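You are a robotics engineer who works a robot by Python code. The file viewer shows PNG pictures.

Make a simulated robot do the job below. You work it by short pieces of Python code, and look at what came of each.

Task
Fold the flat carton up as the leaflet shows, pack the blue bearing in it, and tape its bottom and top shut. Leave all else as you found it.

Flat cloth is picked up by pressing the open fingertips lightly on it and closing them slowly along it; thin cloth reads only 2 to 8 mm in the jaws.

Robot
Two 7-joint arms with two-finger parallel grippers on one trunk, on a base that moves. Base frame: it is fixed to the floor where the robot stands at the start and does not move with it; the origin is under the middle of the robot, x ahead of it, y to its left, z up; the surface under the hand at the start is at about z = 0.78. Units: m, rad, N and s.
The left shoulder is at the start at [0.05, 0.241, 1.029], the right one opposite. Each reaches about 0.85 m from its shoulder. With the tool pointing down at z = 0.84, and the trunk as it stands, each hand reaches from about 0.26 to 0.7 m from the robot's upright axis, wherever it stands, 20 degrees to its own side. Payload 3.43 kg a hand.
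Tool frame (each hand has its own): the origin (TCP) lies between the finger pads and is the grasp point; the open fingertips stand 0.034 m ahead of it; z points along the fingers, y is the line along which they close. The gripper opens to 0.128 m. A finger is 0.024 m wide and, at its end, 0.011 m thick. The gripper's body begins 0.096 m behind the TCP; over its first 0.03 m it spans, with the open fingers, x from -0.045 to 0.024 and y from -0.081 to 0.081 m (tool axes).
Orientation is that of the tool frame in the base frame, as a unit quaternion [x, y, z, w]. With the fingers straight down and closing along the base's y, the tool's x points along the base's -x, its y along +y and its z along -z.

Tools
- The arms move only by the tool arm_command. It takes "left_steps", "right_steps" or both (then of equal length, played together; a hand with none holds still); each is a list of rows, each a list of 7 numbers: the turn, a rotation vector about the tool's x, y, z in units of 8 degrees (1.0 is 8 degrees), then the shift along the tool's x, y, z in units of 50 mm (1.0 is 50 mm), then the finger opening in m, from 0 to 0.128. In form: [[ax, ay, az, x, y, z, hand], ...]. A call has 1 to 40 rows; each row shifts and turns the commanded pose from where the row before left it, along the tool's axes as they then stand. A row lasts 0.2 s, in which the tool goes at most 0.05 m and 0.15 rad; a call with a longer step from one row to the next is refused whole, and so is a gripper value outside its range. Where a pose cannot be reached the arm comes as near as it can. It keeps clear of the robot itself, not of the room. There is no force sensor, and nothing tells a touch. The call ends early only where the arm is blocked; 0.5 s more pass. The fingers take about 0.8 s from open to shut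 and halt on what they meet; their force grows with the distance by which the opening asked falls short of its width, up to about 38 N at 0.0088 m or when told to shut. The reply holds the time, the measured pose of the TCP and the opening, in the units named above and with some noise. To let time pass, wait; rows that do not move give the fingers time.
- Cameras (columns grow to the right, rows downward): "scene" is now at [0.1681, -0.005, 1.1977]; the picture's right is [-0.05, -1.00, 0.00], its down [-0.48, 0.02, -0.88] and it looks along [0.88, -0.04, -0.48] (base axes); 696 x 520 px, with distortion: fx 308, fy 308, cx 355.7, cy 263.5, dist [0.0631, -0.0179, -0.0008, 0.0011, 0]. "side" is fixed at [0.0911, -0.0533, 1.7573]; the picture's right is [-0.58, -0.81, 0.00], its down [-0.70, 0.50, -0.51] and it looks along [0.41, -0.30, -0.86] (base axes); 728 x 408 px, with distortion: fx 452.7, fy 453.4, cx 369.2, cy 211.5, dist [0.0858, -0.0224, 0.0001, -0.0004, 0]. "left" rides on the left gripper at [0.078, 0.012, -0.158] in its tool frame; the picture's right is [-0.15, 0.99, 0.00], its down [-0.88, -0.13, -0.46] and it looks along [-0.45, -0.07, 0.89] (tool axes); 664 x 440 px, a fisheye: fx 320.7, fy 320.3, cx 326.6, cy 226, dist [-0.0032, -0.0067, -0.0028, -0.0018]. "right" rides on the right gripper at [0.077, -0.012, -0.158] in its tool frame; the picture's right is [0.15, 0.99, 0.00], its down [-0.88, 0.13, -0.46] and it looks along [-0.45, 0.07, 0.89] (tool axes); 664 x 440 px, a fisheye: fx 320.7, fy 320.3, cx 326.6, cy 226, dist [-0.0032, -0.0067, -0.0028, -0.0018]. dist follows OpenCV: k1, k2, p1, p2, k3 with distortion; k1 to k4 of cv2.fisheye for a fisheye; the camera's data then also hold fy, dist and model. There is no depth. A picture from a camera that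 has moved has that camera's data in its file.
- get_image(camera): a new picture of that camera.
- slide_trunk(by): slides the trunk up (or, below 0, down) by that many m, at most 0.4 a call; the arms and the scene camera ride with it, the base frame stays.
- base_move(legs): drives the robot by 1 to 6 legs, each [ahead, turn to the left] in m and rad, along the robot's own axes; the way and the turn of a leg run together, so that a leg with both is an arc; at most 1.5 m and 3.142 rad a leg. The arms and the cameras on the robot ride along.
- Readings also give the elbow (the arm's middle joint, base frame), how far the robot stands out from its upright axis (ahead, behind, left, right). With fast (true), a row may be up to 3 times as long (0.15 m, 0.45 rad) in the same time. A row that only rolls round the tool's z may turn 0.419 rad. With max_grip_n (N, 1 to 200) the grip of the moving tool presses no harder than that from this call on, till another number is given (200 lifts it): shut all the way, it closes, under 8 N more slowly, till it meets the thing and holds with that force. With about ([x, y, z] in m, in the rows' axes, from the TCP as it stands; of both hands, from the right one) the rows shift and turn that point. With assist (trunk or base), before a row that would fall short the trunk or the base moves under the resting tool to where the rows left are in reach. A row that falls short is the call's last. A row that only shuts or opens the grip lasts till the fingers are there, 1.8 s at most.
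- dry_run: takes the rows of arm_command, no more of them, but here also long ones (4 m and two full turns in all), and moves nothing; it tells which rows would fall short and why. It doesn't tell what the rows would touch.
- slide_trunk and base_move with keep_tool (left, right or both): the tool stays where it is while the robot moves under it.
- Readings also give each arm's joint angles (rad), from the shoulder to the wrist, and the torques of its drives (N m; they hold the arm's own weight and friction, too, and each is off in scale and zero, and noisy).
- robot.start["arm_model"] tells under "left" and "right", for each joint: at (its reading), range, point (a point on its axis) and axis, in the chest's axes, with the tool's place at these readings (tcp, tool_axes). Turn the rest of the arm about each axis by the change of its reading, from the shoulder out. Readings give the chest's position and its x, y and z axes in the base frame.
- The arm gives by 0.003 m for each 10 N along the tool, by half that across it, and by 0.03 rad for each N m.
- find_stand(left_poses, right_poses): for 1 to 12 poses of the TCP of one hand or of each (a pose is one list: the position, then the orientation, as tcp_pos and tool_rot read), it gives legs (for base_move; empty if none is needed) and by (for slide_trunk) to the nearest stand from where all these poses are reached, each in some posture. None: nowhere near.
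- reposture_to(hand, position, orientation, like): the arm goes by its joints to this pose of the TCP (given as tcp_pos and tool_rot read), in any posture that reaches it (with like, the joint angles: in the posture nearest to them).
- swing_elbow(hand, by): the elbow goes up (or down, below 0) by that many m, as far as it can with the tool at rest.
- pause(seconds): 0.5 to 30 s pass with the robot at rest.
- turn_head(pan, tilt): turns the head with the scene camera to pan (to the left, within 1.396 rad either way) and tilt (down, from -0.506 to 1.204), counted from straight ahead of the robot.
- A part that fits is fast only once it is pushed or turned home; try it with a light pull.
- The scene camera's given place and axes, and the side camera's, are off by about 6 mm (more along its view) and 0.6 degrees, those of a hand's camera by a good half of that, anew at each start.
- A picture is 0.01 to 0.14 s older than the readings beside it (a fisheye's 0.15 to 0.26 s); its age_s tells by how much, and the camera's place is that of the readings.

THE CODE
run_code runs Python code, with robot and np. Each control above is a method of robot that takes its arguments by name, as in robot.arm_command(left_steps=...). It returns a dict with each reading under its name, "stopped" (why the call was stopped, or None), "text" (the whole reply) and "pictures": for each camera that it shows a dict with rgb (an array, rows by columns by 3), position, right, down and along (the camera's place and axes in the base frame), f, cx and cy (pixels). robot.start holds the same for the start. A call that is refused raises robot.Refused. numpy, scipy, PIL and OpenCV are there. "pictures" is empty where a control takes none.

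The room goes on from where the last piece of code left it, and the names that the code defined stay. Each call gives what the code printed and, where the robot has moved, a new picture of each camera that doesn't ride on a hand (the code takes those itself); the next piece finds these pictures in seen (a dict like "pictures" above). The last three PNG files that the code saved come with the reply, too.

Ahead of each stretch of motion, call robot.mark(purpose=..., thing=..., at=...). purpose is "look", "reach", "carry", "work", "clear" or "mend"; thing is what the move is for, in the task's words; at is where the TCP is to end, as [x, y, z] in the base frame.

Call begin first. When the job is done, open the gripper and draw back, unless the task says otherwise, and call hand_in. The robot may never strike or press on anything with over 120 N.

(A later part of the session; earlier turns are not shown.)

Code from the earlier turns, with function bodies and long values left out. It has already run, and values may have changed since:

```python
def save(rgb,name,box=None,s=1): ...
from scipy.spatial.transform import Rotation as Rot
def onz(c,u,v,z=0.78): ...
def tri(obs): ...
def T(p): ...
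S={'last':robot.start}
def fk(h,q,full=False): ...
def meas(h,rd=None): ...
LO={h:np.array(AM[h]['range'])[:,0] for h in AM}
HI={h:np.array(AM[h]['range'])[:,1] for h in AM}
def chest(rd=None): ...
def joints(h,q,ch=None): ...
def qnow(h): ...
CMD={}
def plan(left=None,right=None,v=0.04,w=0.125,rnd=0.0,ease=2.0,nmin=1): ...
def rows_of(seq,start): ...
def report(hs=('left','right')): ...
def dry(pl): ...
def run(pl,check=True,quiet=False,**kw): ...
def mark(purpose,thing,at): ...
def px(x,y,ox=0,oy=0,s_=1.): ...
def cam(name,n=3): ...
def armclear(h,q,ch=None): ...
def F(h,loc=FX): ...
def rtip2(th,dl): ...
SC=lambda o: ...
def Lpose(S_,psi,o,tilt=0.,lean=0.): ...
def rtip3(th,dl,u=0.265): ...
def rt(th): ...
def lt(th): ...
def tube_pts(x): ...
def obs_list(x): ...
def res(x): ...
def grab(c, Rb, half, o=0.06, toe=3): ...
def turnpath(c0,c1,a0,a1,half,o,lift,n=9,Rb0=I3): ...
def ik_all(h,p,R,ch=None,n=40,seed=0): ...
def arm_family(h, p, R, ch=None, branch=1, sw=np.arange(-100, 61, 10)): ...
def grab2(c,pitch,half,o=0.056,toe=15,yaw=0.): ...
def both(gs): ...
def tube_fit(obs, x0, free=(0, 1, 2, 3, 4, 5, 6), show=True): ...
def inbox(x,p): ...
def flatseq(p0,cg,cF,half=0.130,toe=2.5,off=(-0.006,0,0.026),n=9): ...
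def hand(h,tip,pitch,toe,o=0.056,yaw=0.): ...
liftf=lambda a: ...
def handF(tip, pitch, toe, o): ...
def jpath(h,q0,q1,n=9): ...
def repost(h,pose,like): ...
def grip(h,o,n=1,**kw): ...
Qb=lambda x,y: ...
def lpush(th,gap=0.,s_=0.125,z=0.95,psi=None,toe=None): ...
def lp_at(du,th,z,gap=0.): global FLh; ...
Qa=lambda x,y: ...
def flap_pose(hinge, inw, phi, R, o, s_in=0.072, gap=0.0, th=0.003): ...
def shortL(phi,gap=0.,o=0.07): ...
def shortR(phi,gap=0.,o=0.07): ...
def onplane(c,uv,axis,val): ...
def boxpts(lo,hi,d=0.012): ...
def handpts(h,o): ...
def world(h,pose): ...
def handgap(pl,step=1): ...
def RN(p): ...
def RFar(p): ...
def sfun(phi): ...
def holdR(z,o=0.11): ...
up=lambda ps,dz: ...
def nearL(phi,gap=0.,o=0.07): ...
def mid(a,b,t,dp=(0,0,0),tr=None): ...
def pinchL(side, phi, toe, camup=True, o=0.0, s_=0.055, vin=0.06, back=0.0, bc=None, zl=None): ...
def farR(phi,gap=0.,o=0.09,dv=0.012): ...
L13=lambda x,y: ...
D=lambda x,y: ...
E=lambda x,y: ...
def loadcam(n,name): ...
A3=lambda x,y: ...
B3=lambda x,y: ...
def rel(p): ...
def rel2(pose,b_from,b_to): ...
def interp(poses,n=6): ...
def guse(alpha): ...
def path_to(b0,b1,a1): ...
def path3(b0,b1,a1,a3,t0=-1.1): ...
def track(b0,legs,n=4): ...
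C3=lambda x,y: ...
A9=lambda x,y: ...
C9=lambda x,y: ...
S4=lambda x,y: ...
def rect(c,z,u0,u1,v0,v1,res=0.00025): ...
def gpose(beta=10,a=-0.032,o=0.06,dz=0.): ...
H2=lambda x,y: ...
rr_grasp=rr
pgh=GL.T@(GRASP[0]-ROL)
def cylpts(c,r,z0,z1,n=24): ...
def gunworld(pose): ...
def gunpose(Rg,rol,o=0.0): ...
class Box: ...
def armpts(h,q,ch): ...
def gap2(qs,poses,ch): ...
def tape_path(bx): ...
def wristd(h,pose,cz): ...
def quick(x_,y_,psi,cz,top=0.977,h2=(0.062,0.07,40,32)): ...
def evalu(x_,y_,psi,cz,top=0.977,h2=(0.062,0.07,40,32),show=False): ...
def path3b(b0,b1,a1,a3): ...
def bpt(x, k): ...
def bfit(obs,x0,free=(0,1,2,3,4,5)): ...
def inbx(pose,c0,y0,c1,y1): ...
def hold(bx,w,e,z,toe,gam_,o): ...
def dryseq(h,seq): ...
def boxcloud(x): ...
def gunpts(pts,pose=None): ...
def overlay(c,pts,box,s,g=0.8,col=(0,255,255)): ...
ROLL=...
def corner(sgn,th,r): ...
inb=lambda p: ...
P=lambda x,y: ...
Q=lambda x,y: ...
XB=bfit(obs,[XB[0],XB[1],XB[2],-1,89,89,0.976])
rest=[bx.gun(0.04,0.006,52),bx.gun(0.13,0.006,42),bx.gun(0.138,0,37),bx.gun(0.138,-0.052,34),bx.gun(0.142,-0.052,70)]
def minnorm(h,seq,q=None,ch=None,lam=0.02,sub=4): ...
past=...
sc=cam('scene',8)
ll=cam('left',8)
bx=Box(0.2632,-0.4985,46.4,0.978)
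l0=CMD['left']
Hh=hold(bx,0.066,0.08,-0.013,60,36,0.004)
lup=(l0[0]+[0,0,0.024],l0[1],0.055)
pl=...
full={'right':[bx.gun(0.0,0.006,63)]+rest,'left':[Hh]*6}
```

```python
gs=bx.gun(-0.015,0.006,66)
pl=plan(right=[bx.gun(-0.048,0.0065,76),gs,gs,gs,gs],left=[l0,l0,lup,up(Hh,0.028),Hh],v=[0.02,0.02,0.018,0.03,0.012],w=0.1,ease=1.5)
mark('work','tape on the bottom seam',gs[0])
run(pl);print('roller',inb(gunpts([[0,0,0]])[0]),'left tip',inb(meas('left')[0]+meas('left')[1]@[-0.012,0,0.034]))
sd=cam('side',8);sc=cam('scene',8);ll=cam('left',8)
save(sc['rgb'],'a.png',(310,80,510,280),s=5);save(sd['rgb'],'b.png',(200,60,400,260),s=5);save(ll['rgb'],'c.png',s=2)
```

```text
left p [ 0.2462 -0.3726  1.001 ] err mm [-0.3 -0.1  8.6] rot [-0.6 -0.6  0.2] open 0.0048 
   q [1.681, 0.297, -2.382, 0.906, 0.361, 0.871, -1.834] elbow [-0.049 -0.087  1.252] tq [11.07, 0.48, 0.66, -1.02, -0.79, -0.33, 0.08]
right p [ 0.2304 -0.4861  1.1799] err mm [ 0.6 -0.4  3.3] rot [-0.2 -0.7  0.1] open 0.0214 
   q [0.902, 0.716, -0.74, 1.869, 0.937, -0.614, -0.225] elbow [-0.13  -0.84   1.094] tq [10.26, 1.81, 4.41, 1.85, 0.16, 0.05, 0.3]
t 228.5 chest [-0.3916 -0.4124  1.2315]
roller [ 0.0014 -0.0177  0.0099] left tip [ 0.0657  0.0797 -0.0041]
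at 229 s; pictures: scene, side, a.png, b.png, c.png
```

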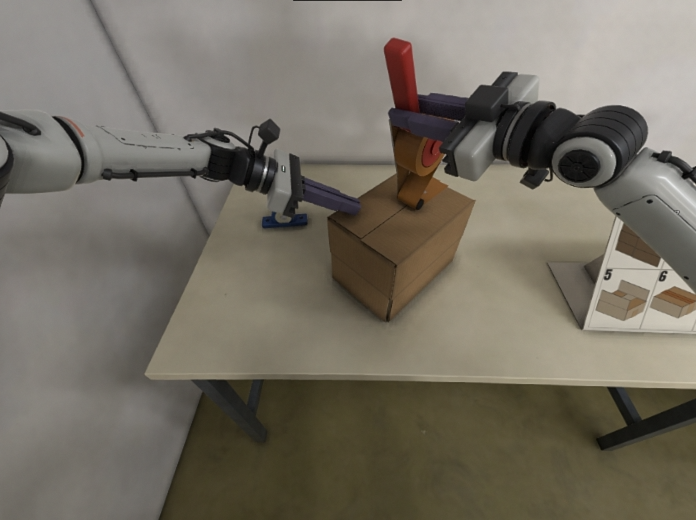

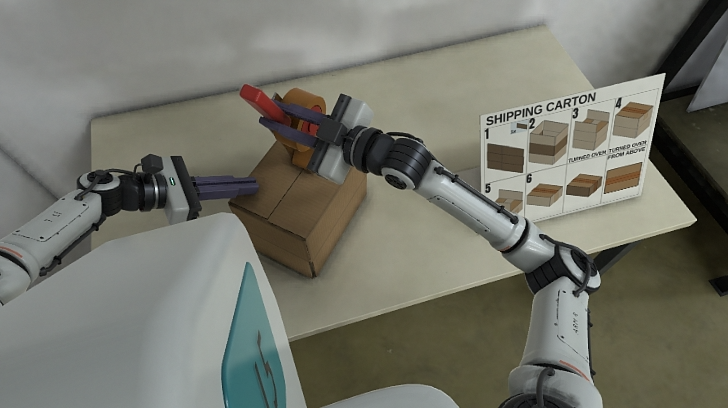

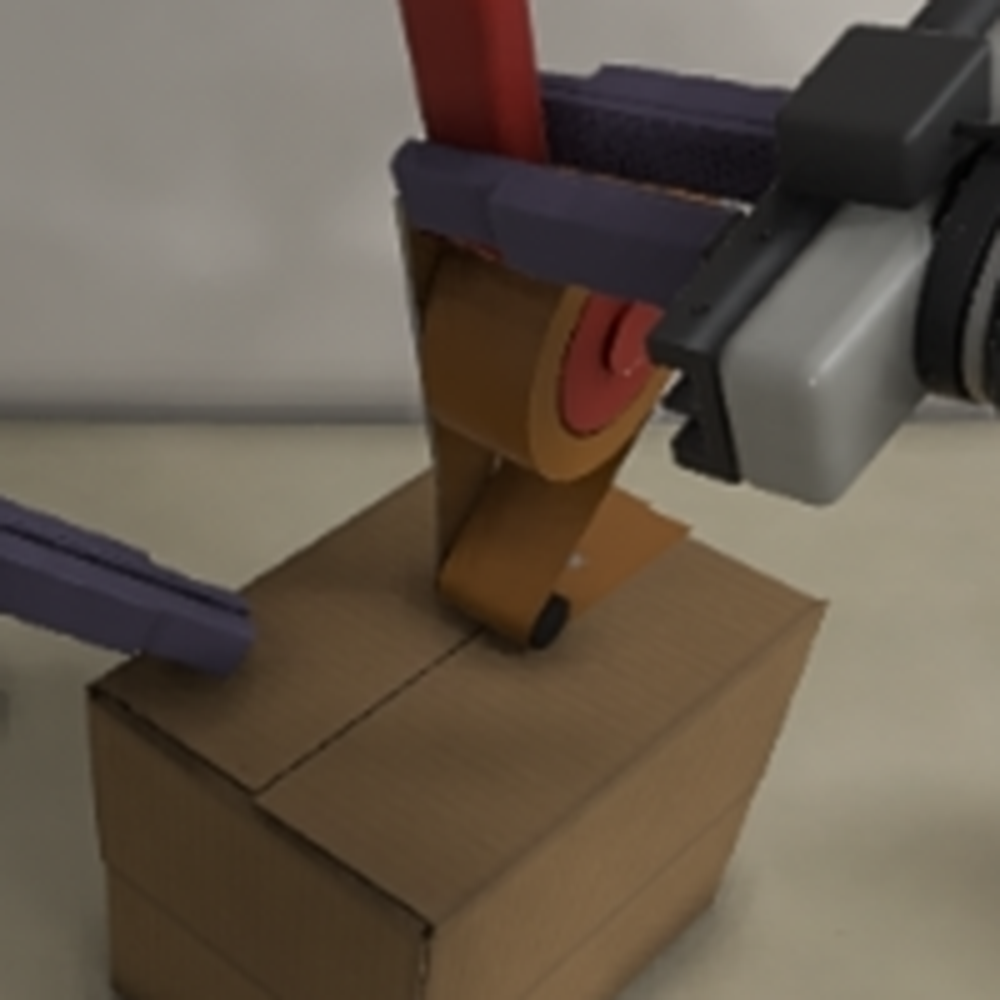

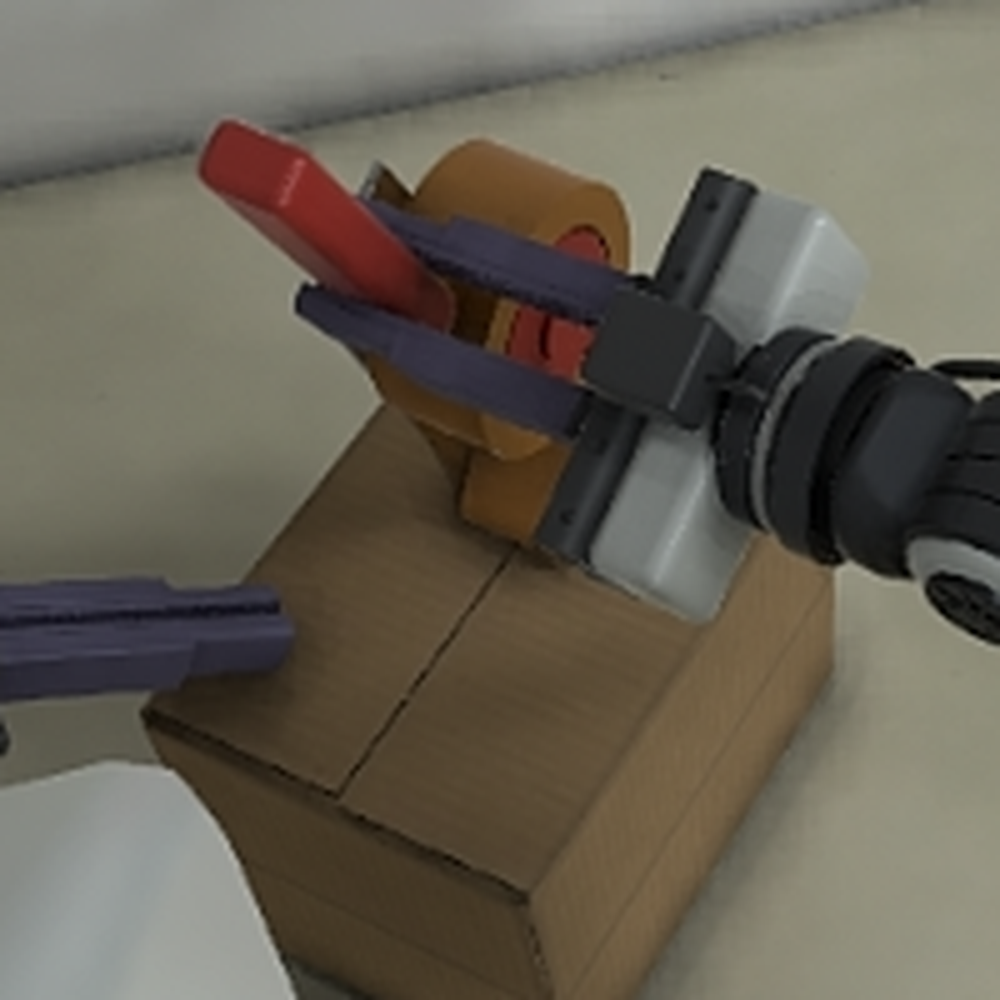

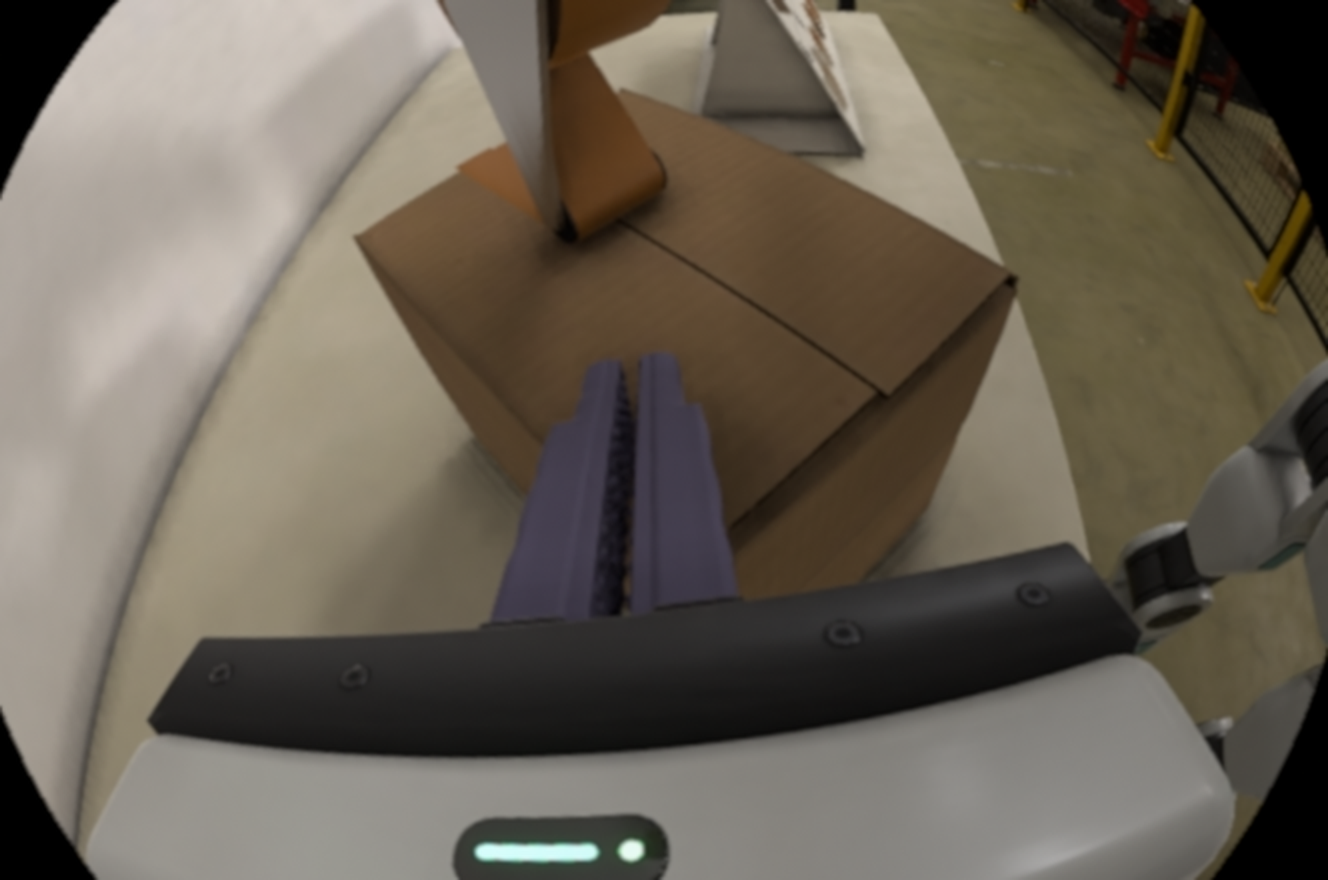

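```python
P=lambda x,y:px(x,y,310,80,5);Q=lambda x,y:px(x,y,200,60,5)
obs=[(sc,('t',1,-1),P(427,934)),(sc,('t',-1,-1),P(827,602)),(sc,('t',1,1),P(88,692)),(sc,('b',-1,-1),P(716,905)),(sc,('f',1,-1),P(257,799)),(sc,('f',1,1),P(255,793)),
(sd,('t',1,-1),Q(527,902)),(sd,('b',-1,-1),Q(834,668)),(sd,('f',1,1),Q(334,793)),(sd,('f',1,-1),Q(339,798)),(sd,('t',1,1),Q(142,714)),
(ll,('f',1,-1),H2(887,394)),(ll,('f',1,1),H2(879,393)),(ll,('t',1,-1),H2(1018,281)),(ll,('t',-1,1),H2(355,238)),(ll,('t',-1,-1),H2(622,89))]
XB=bfit(obs,[XB[0],XB[1],XB[2],-1,89,89,0.976],free=range(7))
print('seam at roller',inb(T(onz(ll,*H2(622,220),0.977))),inb(T(onz(sd,*Q(516,548),0.977))),inb(T(onz(sc,*P(482,631),0.977))))
print('seam end',inb(T(tri([(ll,*H2(883,394)),(sd,*Q(337,796)),(sc,*P(256,796))])[0])))
print('corner near',inb(T(tri([(ll,*H2(1018,281)),(sd,*Q(527,902)),(sc,*P(427,934))])[0])),'far',inb(T(tri([(sd,*Q(142,714)),(sc,*P(88,692))])[0])))
```

```text
box [ 0.2619 -0.495  46.7194 -0.2008 91.8962 89.0516  0.9752] res [ 2.2 -0.1  0.7 -0.1 -1.2 -0.6 -0.5  0.8  1.   0.4 -0.6 -1.8  0.7  0.4 -0.1  1.9 -0.9 -0.7  0.9  0.8 -1.3  0.5  0.1 -0.4 -1.   0.5  0.3 -0.6 -0.3  0.2  0.6
  0.9]
seam at roller [ 0.0022 -0.009  -0.001 ] [ 0.0004 -0.0063 -0.001 ] [-0.0004 -0.0047 -0.001 ]
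seam end [ 0.0007  0.1282 -0.0042]
corner near [-0.0895  0.1341 -0.0047] far [ 0.0947  0.1296 -0.0096]
at 229 s; pictures: none, as the robot has not moved
```

```python
bx=Box(0.2612,-0.4958,46.6,0.977)
seq=[bx.gun(0.05,0.006,54),bx.gun(0.124,0.006,43),bx.gun(*corner(1,45,0.0075),39),bx.gun(0.1355,-0.004,36),bx.gun(0.136,-0.056,33)]
pl=plan(right=seq,v=[0.022,0.022,0.007,0.007,0.014],w=0.06,ease=1.5)
ch=chest();print(len(pl['right']))
for (q,e),p in list(zip(minnorm('right',[CMD['right']]+pl['right'],sub=1),pl['right']))[::3]: print(np.round(q,2),gap2({'left':qnow('left'),'right':q},{'left':CMD['left'],'right':p},ch))
mark('work','tape on the bottom seam',seq[-1][0])
run(pl);print('roller',inb(gunpts([[0,0,0]])[0]));report(('left',))
sd=cam('side',8);sc=cam('scene',8);ll=cam('left',8);rr=cam('right',4)
save(sc['rgb'],'a.png',(270,130,490,340),s=5);save(sd['rgb'],'b.png',(190,90,400,300),s=5);save(ll['rgb'],'c.png',s=2)
```

```text
22
[ 0.89  0.7  -0.74  1.9   0.88 -0.64 -0.19] [0.073 0.223 0.314 0.382 0.413]
[ 0.8   0.62 -0.75  2.07  0.57 -0.76 -0.08] [0.04  0.179 0.292 0.365 0.322]
[ 0.74  0.51 -0.82  2.2   0.3  -0.89 -0.05] [0.019 0.142 0.278 0.334 0.275]
[ 0.69  0.38 -0.94  2.27  0.05 -1.03 -0.07] [0.028 0.102 0.277 0.291 0.229]
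[ 0.66  0.32 -1.03  2.28 -0.09 -1.08 -0.09] [0.028 0.085 0.28  0.266 0.206]
[ 0.63  0.3  -1.09  2.28 -0.19 -1.07 -0.11] [0.032 0.08  0.28  0.257 0.195]
[ 0.56  0.32 -1.14  2.23 -0.31 -0.99 -0.1 ] [0.027 0.085 0.276 0.26  0.189]
[ 0.49  0.33 -1.18  2.18 -0.43 -0.91 -0.06] [0.034 0.096 0.274 0.269 0.185]
right p [ 0.0453 -0.312   1.0633] err mm [-2.1  0.7  7. ] rot [-1.9 -3.9  0.4] open 0.029 
   q [0.483, 0.34, -1.178, 2.185, -0.468, -0.887, -0.112] elbow [-0.188 -0.736  0.97 ] tq [3.0, -0.5, 2.23, 0.9, 2.36, -1.42, 1.75]
t 233.3 chest [-0.3921 -0.4123  1.2312]
roller [ 0.0031  0.1286 -0.0377]
left p [ 0.2458 -0.3722  1.0009] err mm [-0.8  0.3  8.5] rot [-0.8 -0.6  0.3] open 0.0048 
   q [1.679, 0.298, -2.381, 0.906, 0.363, 0.871, -1.836] elbow [-0.046 -0.086  1.251] tq [11.92, -0.02, 0.81, -0.8, -0.66, -0.22, 0.13]
t 233.3 chest [-0.3921 -0.4123  1.2312]
at 233 s; pictures: scene, side, a.png, b.png, c.png
```

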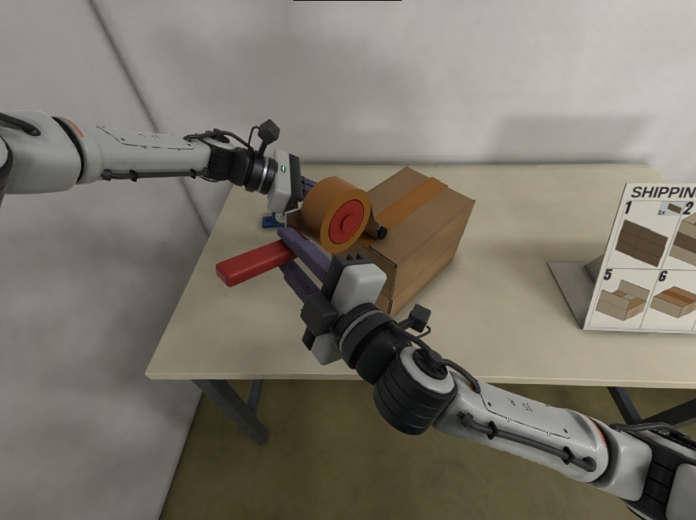

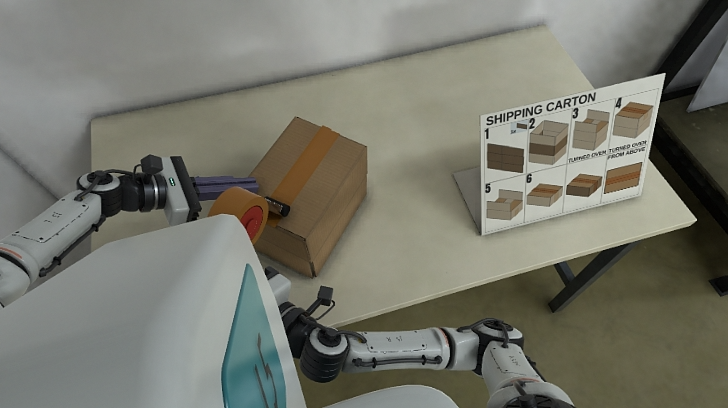

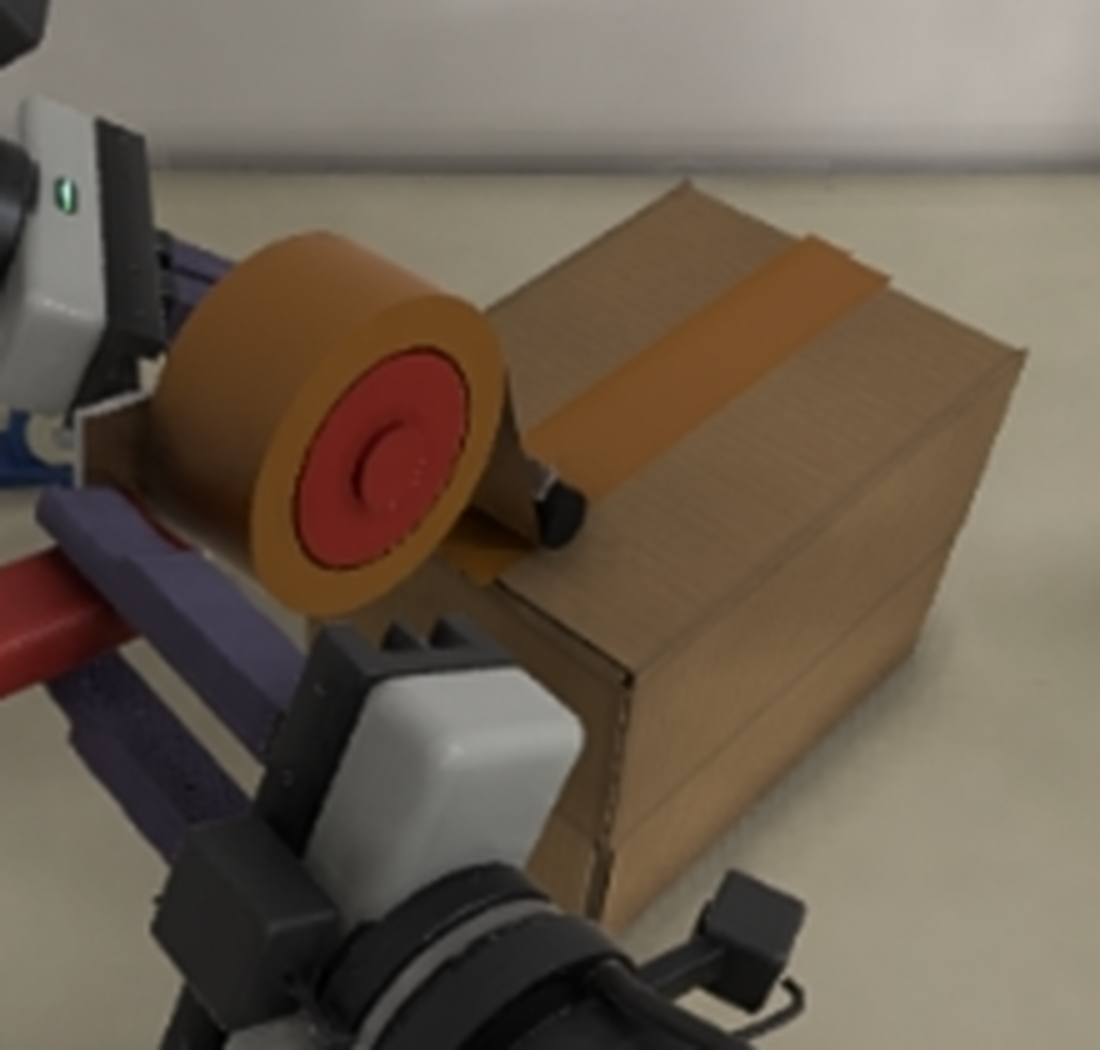

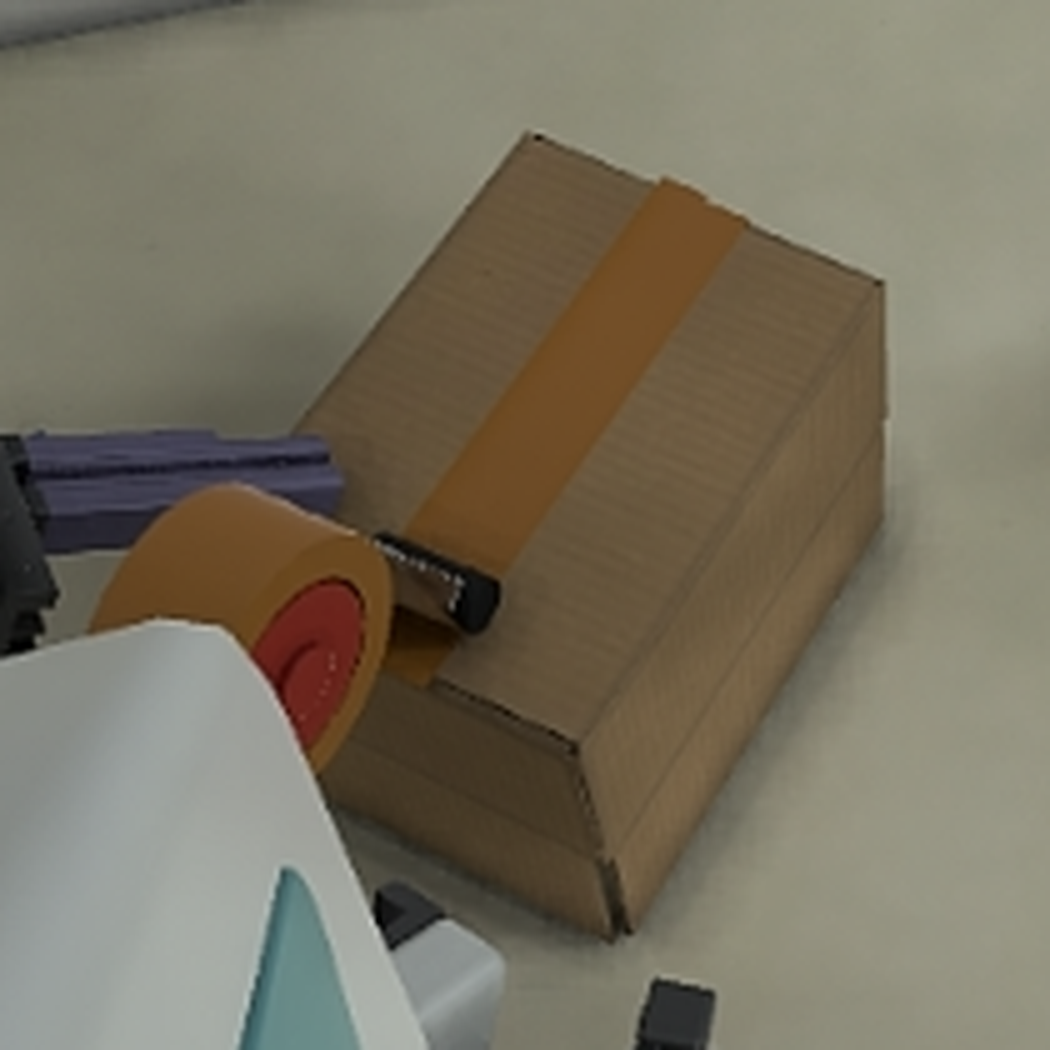

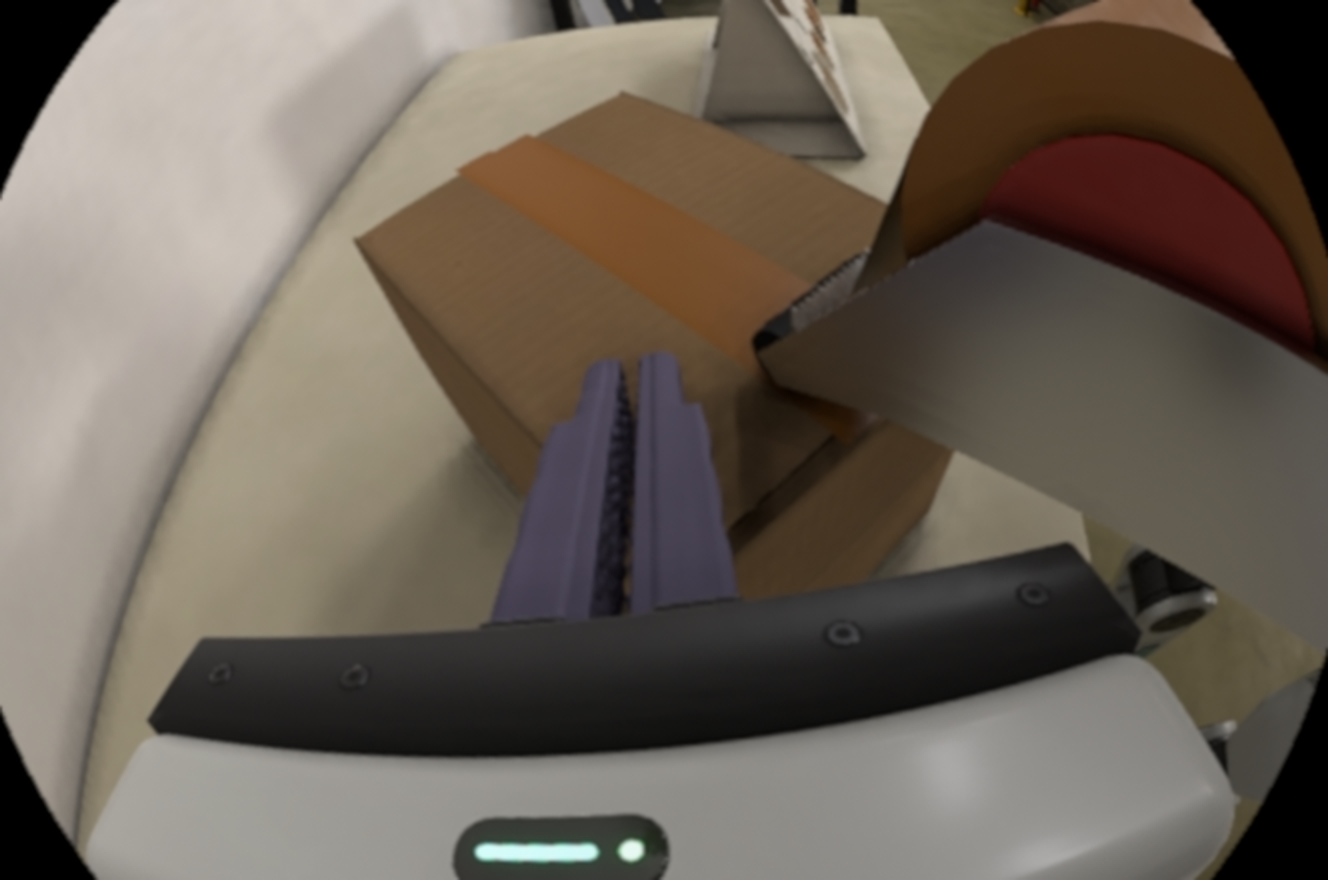

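```python
pl=plan(right=[bx.gun(0.134,-0.02,36),bx.gun(0.128,0.008,40)],v=0.014,w=0.06,ease=1.5)
mark('mend','tape gun',pl['right'][-1][0])
run(pl);print('roller',inb(gunpts([[0,0,0]])[0]))
sd=cam('side',8);sc=cam('scene',8);ll=cam('left',8);rr=cam('right',6)
rp=gunpts(ROLL)
save(np.concatenate([overlay(sc,rp,(335,195,415,275),9),overlay(sd,rp,(230,170,310,250),9)],1),'a.png')
save(np.concatenate([rr_grasp['rgb'][:340,150:480],rr['rgb'][:340,150:480]],1),'b.png',s=2.4);save(ll['rgb'],'c.png',s=2)
```

```text
right p [ 0.0666 -0.3297  1.136 ] err mm [ 0.6  0.5 -1. ] rot [-0.3  0.1  0. ] open 0.0214 
   q [0.665, 0.316, -1.028, 2.292, -0.086, -1.091, -0.108] elbow [-0.142 -0.727  1.   ] tq [9.73, -2.79, 5.75, 4.21, -1.24, 1.28, -0.02]
t 235.3 chest [-0.3912 -0.4119  1.2315]
roller [0.     0.1276 0.0072]
at 235 s; pictures: scene, side, a.png, b.png, c.png
```

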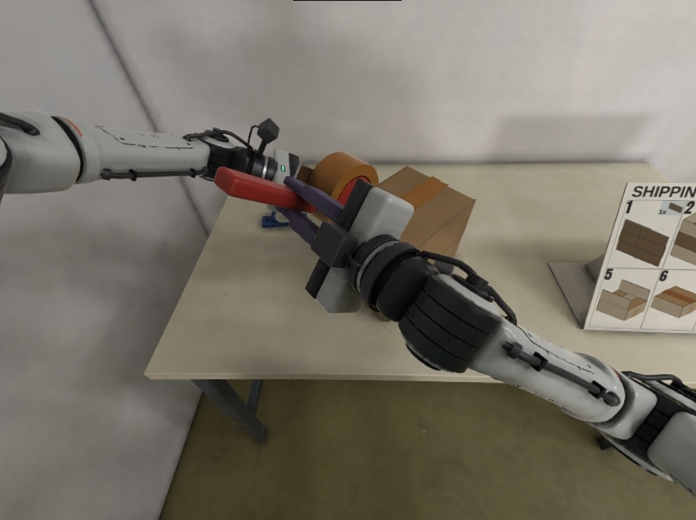

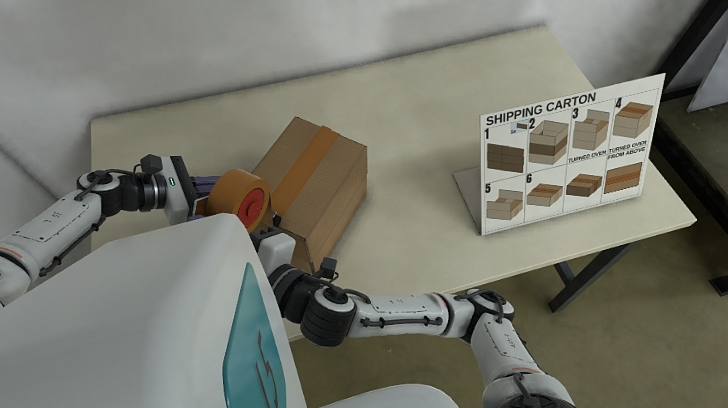

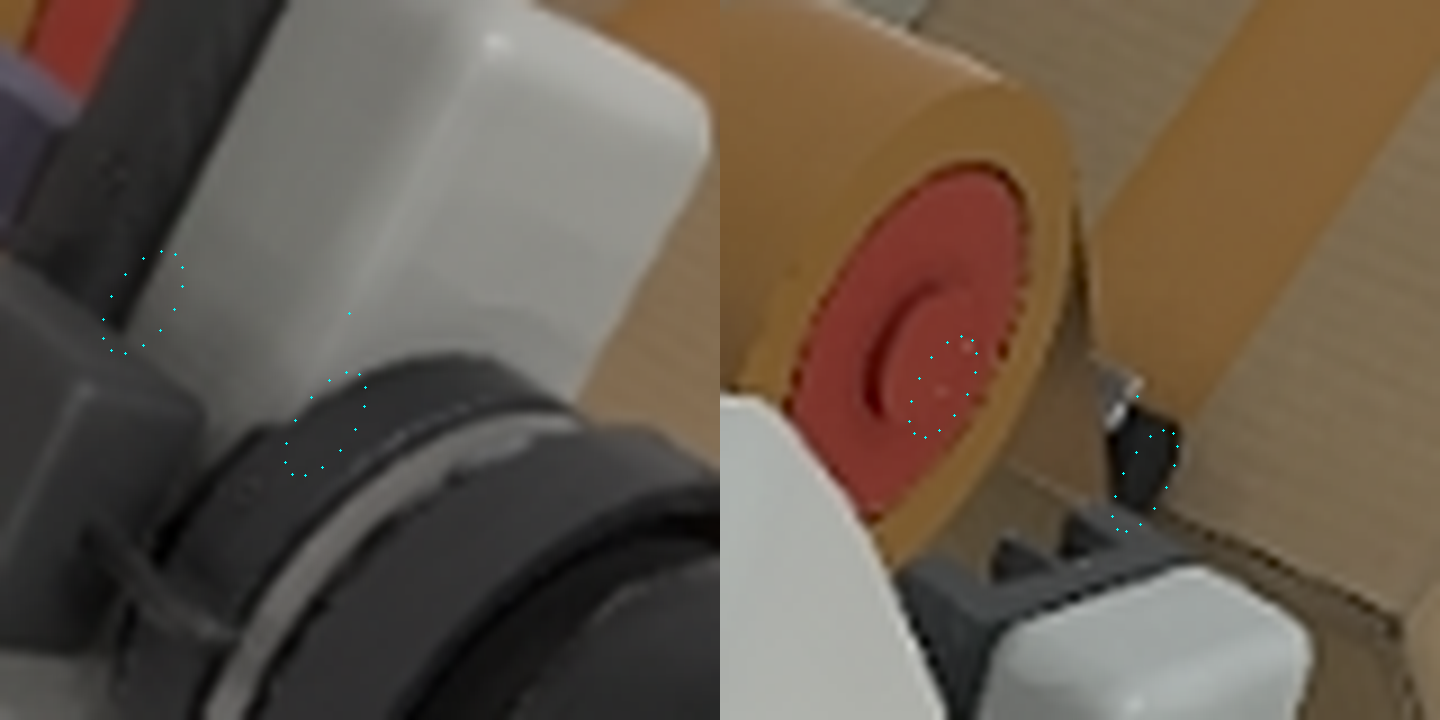

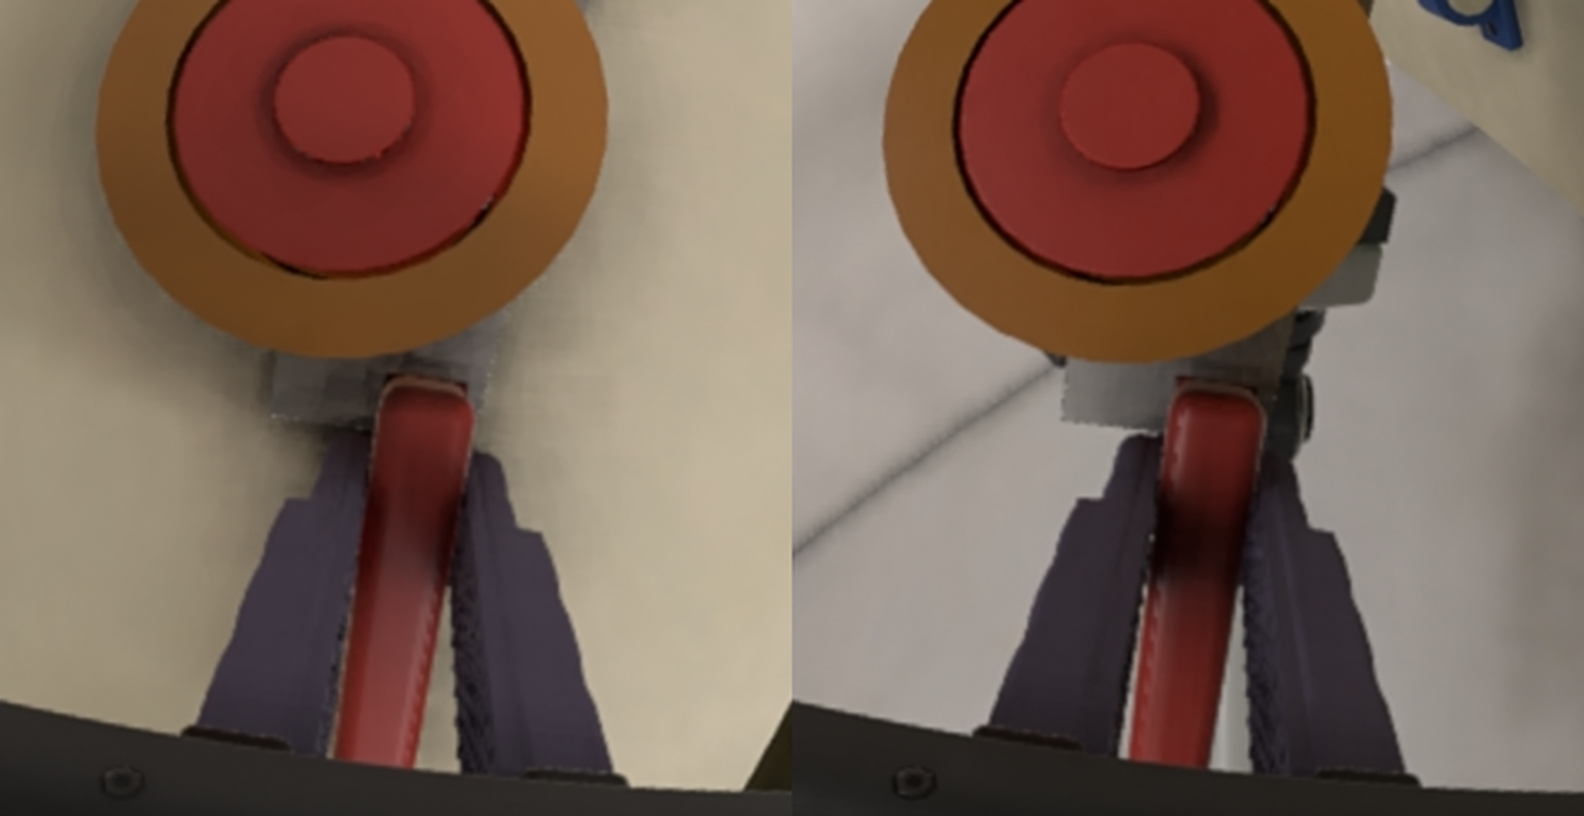

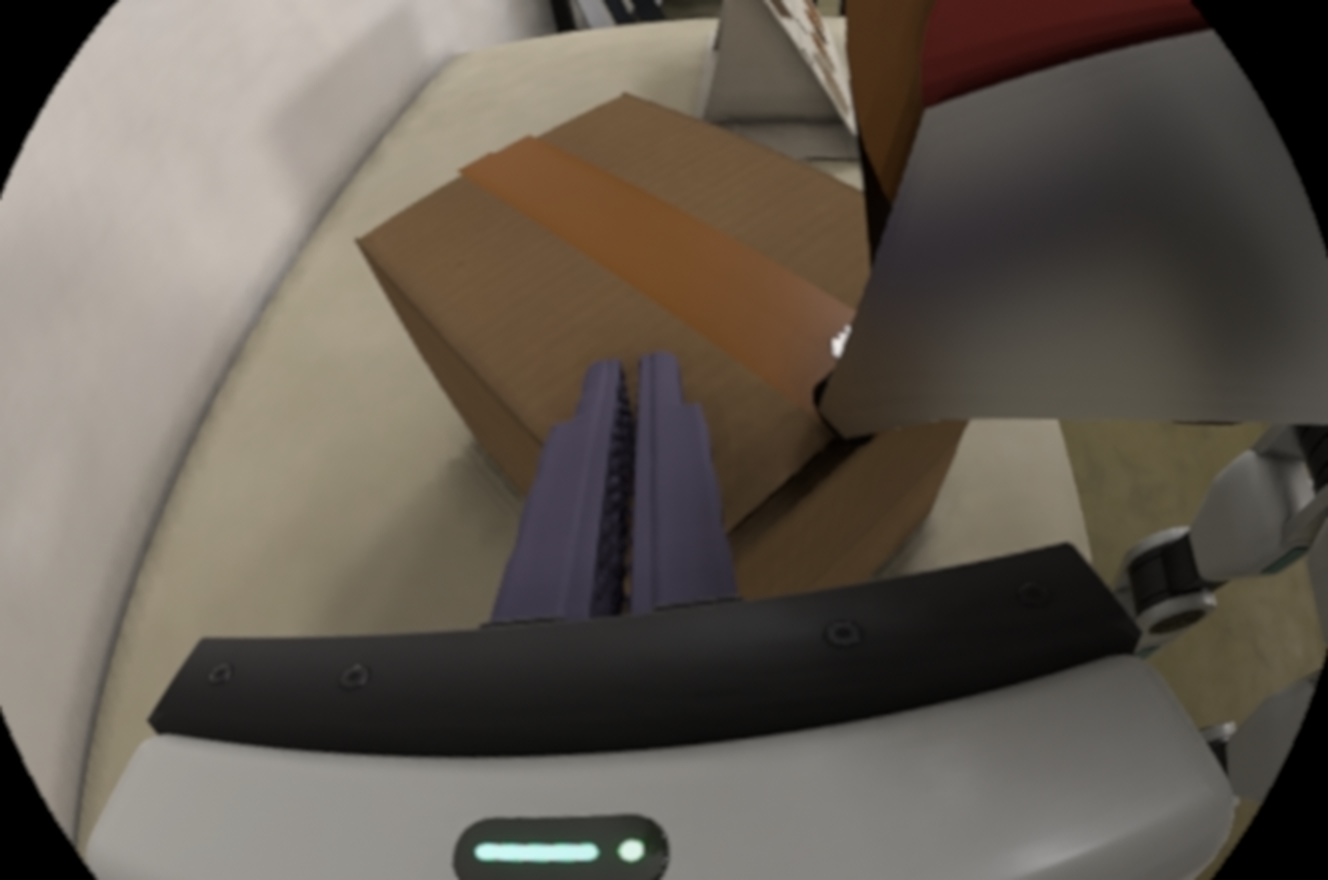

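```python
pgh=pgh+np.array([0.0012,-0.001,0])
seq=[bx.gun(0.139,0.006,38),bx.gun(0.1455,-0.003,36),bx.gun(0.144,-0.012,35),bx.gun(0.1385,-0.024,34)]
mark('work','tape on the bottom seam',bx.gun(0.136,-0.056,33)[0])
rd=run(plan(right=seq,v=0.008,w=0.06,ease=1.0));r_=inb(gunpts([[0,0,0]])[0]);print('roller',r_)
if rd['right_opening']<0.022 and r_[2]<-0.017:
    run(plan(right=[bx.gun(0.1365,-0.032,34),bx.gun(0.1365,-0.055,33)],v=0.012,w=0.06,ease=1.0));print('roller',inb(gunpts([[0,0,0]])[0]))
sd=cam('side',8);sc=cam('scene',8);ll=cam('left',8)
rp=gunpts(ROLL)
save(np.concatenate([overlay(sc,rp,(320,195,420,295),8),overlay(sd,rp,(230,180,330,280),8)],1),'a.png');save(ll['rgb'],'c.png',s=2)
```

```text
right p [ 0.046  -0.3106  1.0898] err mm [-1.7  2.3  0.4] rot [1.2 1.  0.2] open 0.0213 
   q [0.55, 0.305, -1.141, 2.239, -0.318, -1.0, -0.094] elbow [-0.167 -0.726  0.978] tq [10.28, -2.63, 6.95, 4.4, -2.48, 0.55, -0.72]
t 237.4 chest [-0.3914 -0.4116  1.2315]
roller [ 0.0016  0.1451 -0.0273]
right p [ 0.0454 -0.3114  1.0553] err mm [-2.   1.2 -0.6] rot [1.  1.2 0.1] open 0.0213 
   q [0.492, 0.335, -1.178, 2.185, -0.419, -0.916, -0.044] elbow [-0.185 -0.734  0.972] tq [10.25, -1.56, 6.21, 5.44, -2.34, 0.56, -0.76]
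t 238.6 chest [-0.3913 -0.4117  1.2311]
roller [-0.0005  0.1424 -0.0594]
at 239 s; pictures: scene, side, a.png, c.png
```

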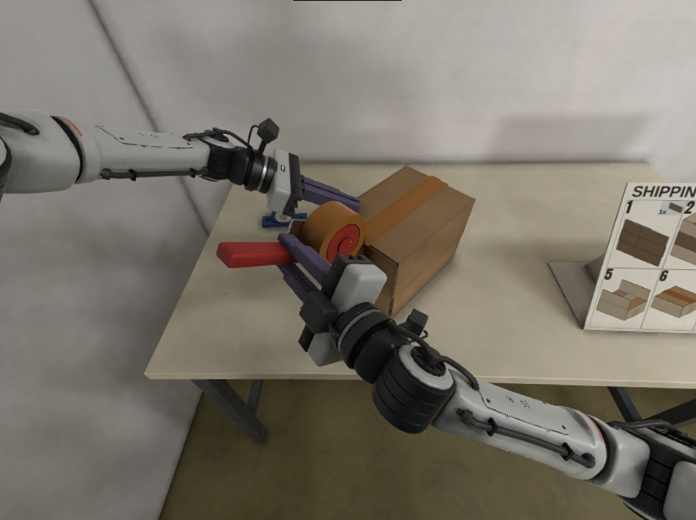

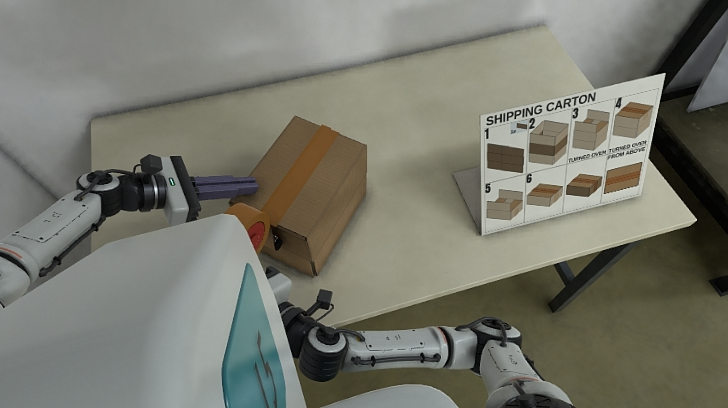

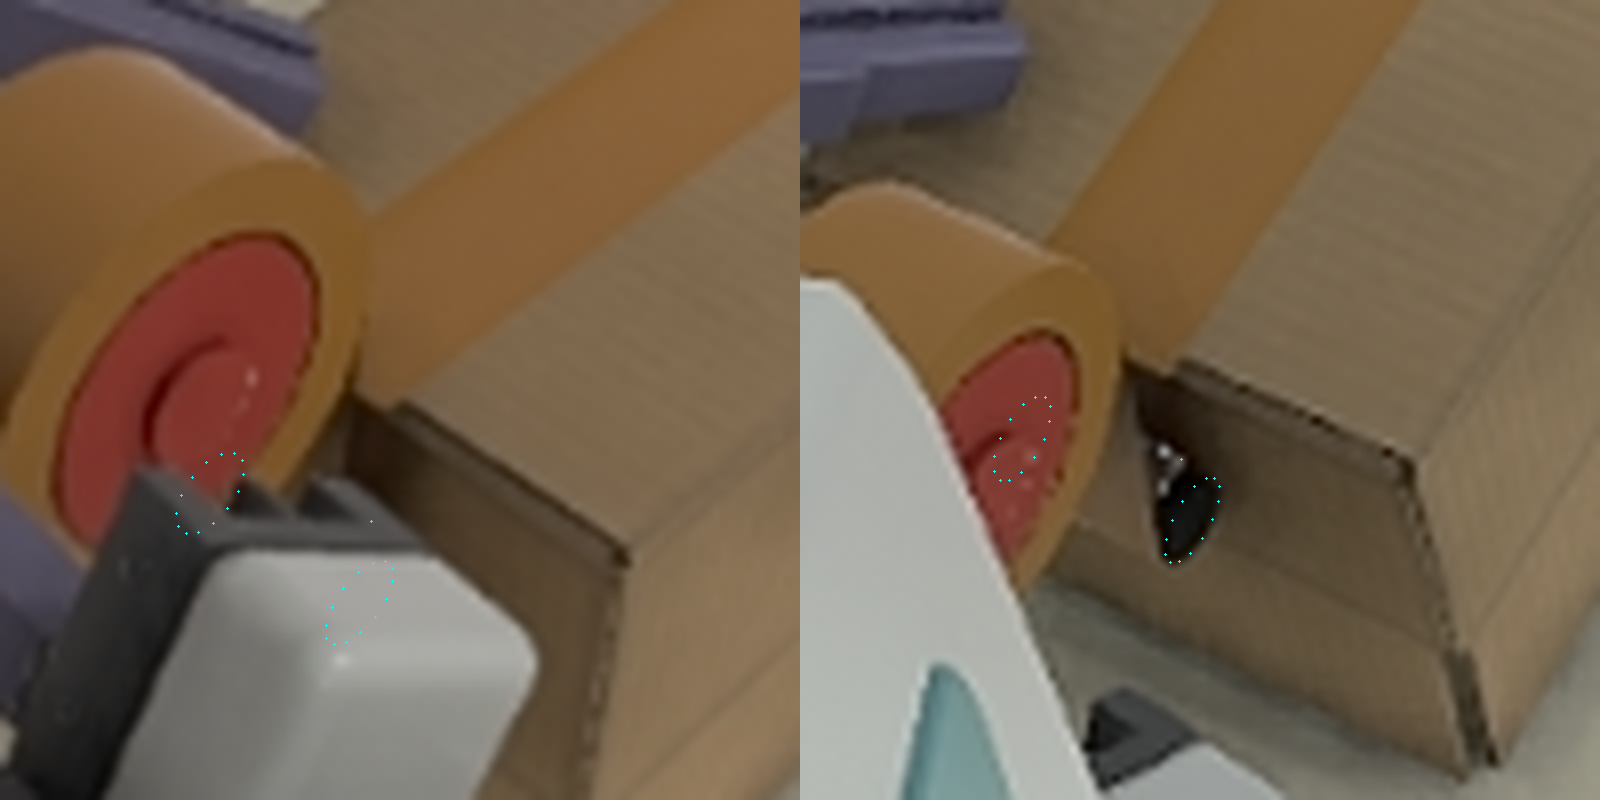

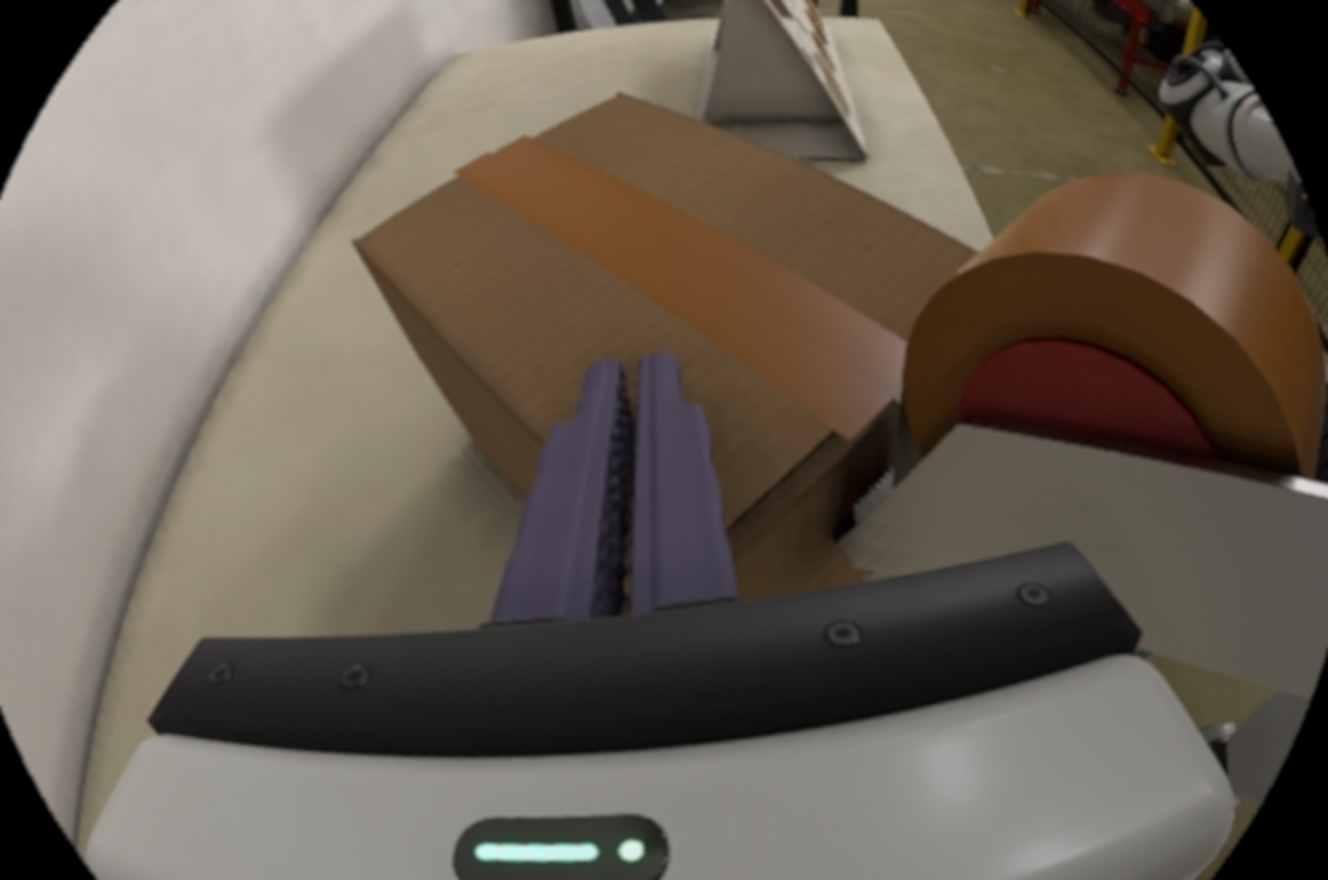

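```python
seq=[bx.gun(0.1365,-0.055,43),bx.gun(0.136,-0.055,52),bx.gun(0.139,-0.054,60),bx.gun(0.1415,-0.053,66)]
mark('work','cut the tape',seq[-1][0])
run(plan(right=seq,v=0.02,w=0.08,ease=1.5));print('roller',inb(gunpts([[0,0,0]])[0]),'blade',inb(gunpts([[-0.011,0.0235,0]])[0]))
sd=cam('side',8);sc=cam('scene',8);ll=cam('left',8)
rp=gunpts(ROLL)
save(np.concatenate([overlay(sc,rp,(320,195,420,295),8),overlay(sd,rp,(230,180,330,280),8)],1),'a.png');save((ll['rgb']/255)**0.7*255,'c.png',(330,120,560,330),s=5)
```

```text
right p [ 0.1119 -0.373   1.1173] err mm [-1.8  2.3  2.2] rot [1.1 1.  0.6] open 0.0213 
   q [0.632, 0.48, -0.845, 2.203, 0.26, -0.846, 0.178] elbow [-0.157 -0.778  1.014] tq [10.86, 1.39, 7.88, 2.03, -2.33, 0.56, -0.7]
t 240.8 chest [-0.3917 -0.4116  1.2311]
roller [ 0.0013  0.1496 -0.052 ] blade [ 0.0015  0.1321 -0.0328]
at 241 s; pictures: scene, side, a.png, c.png
```

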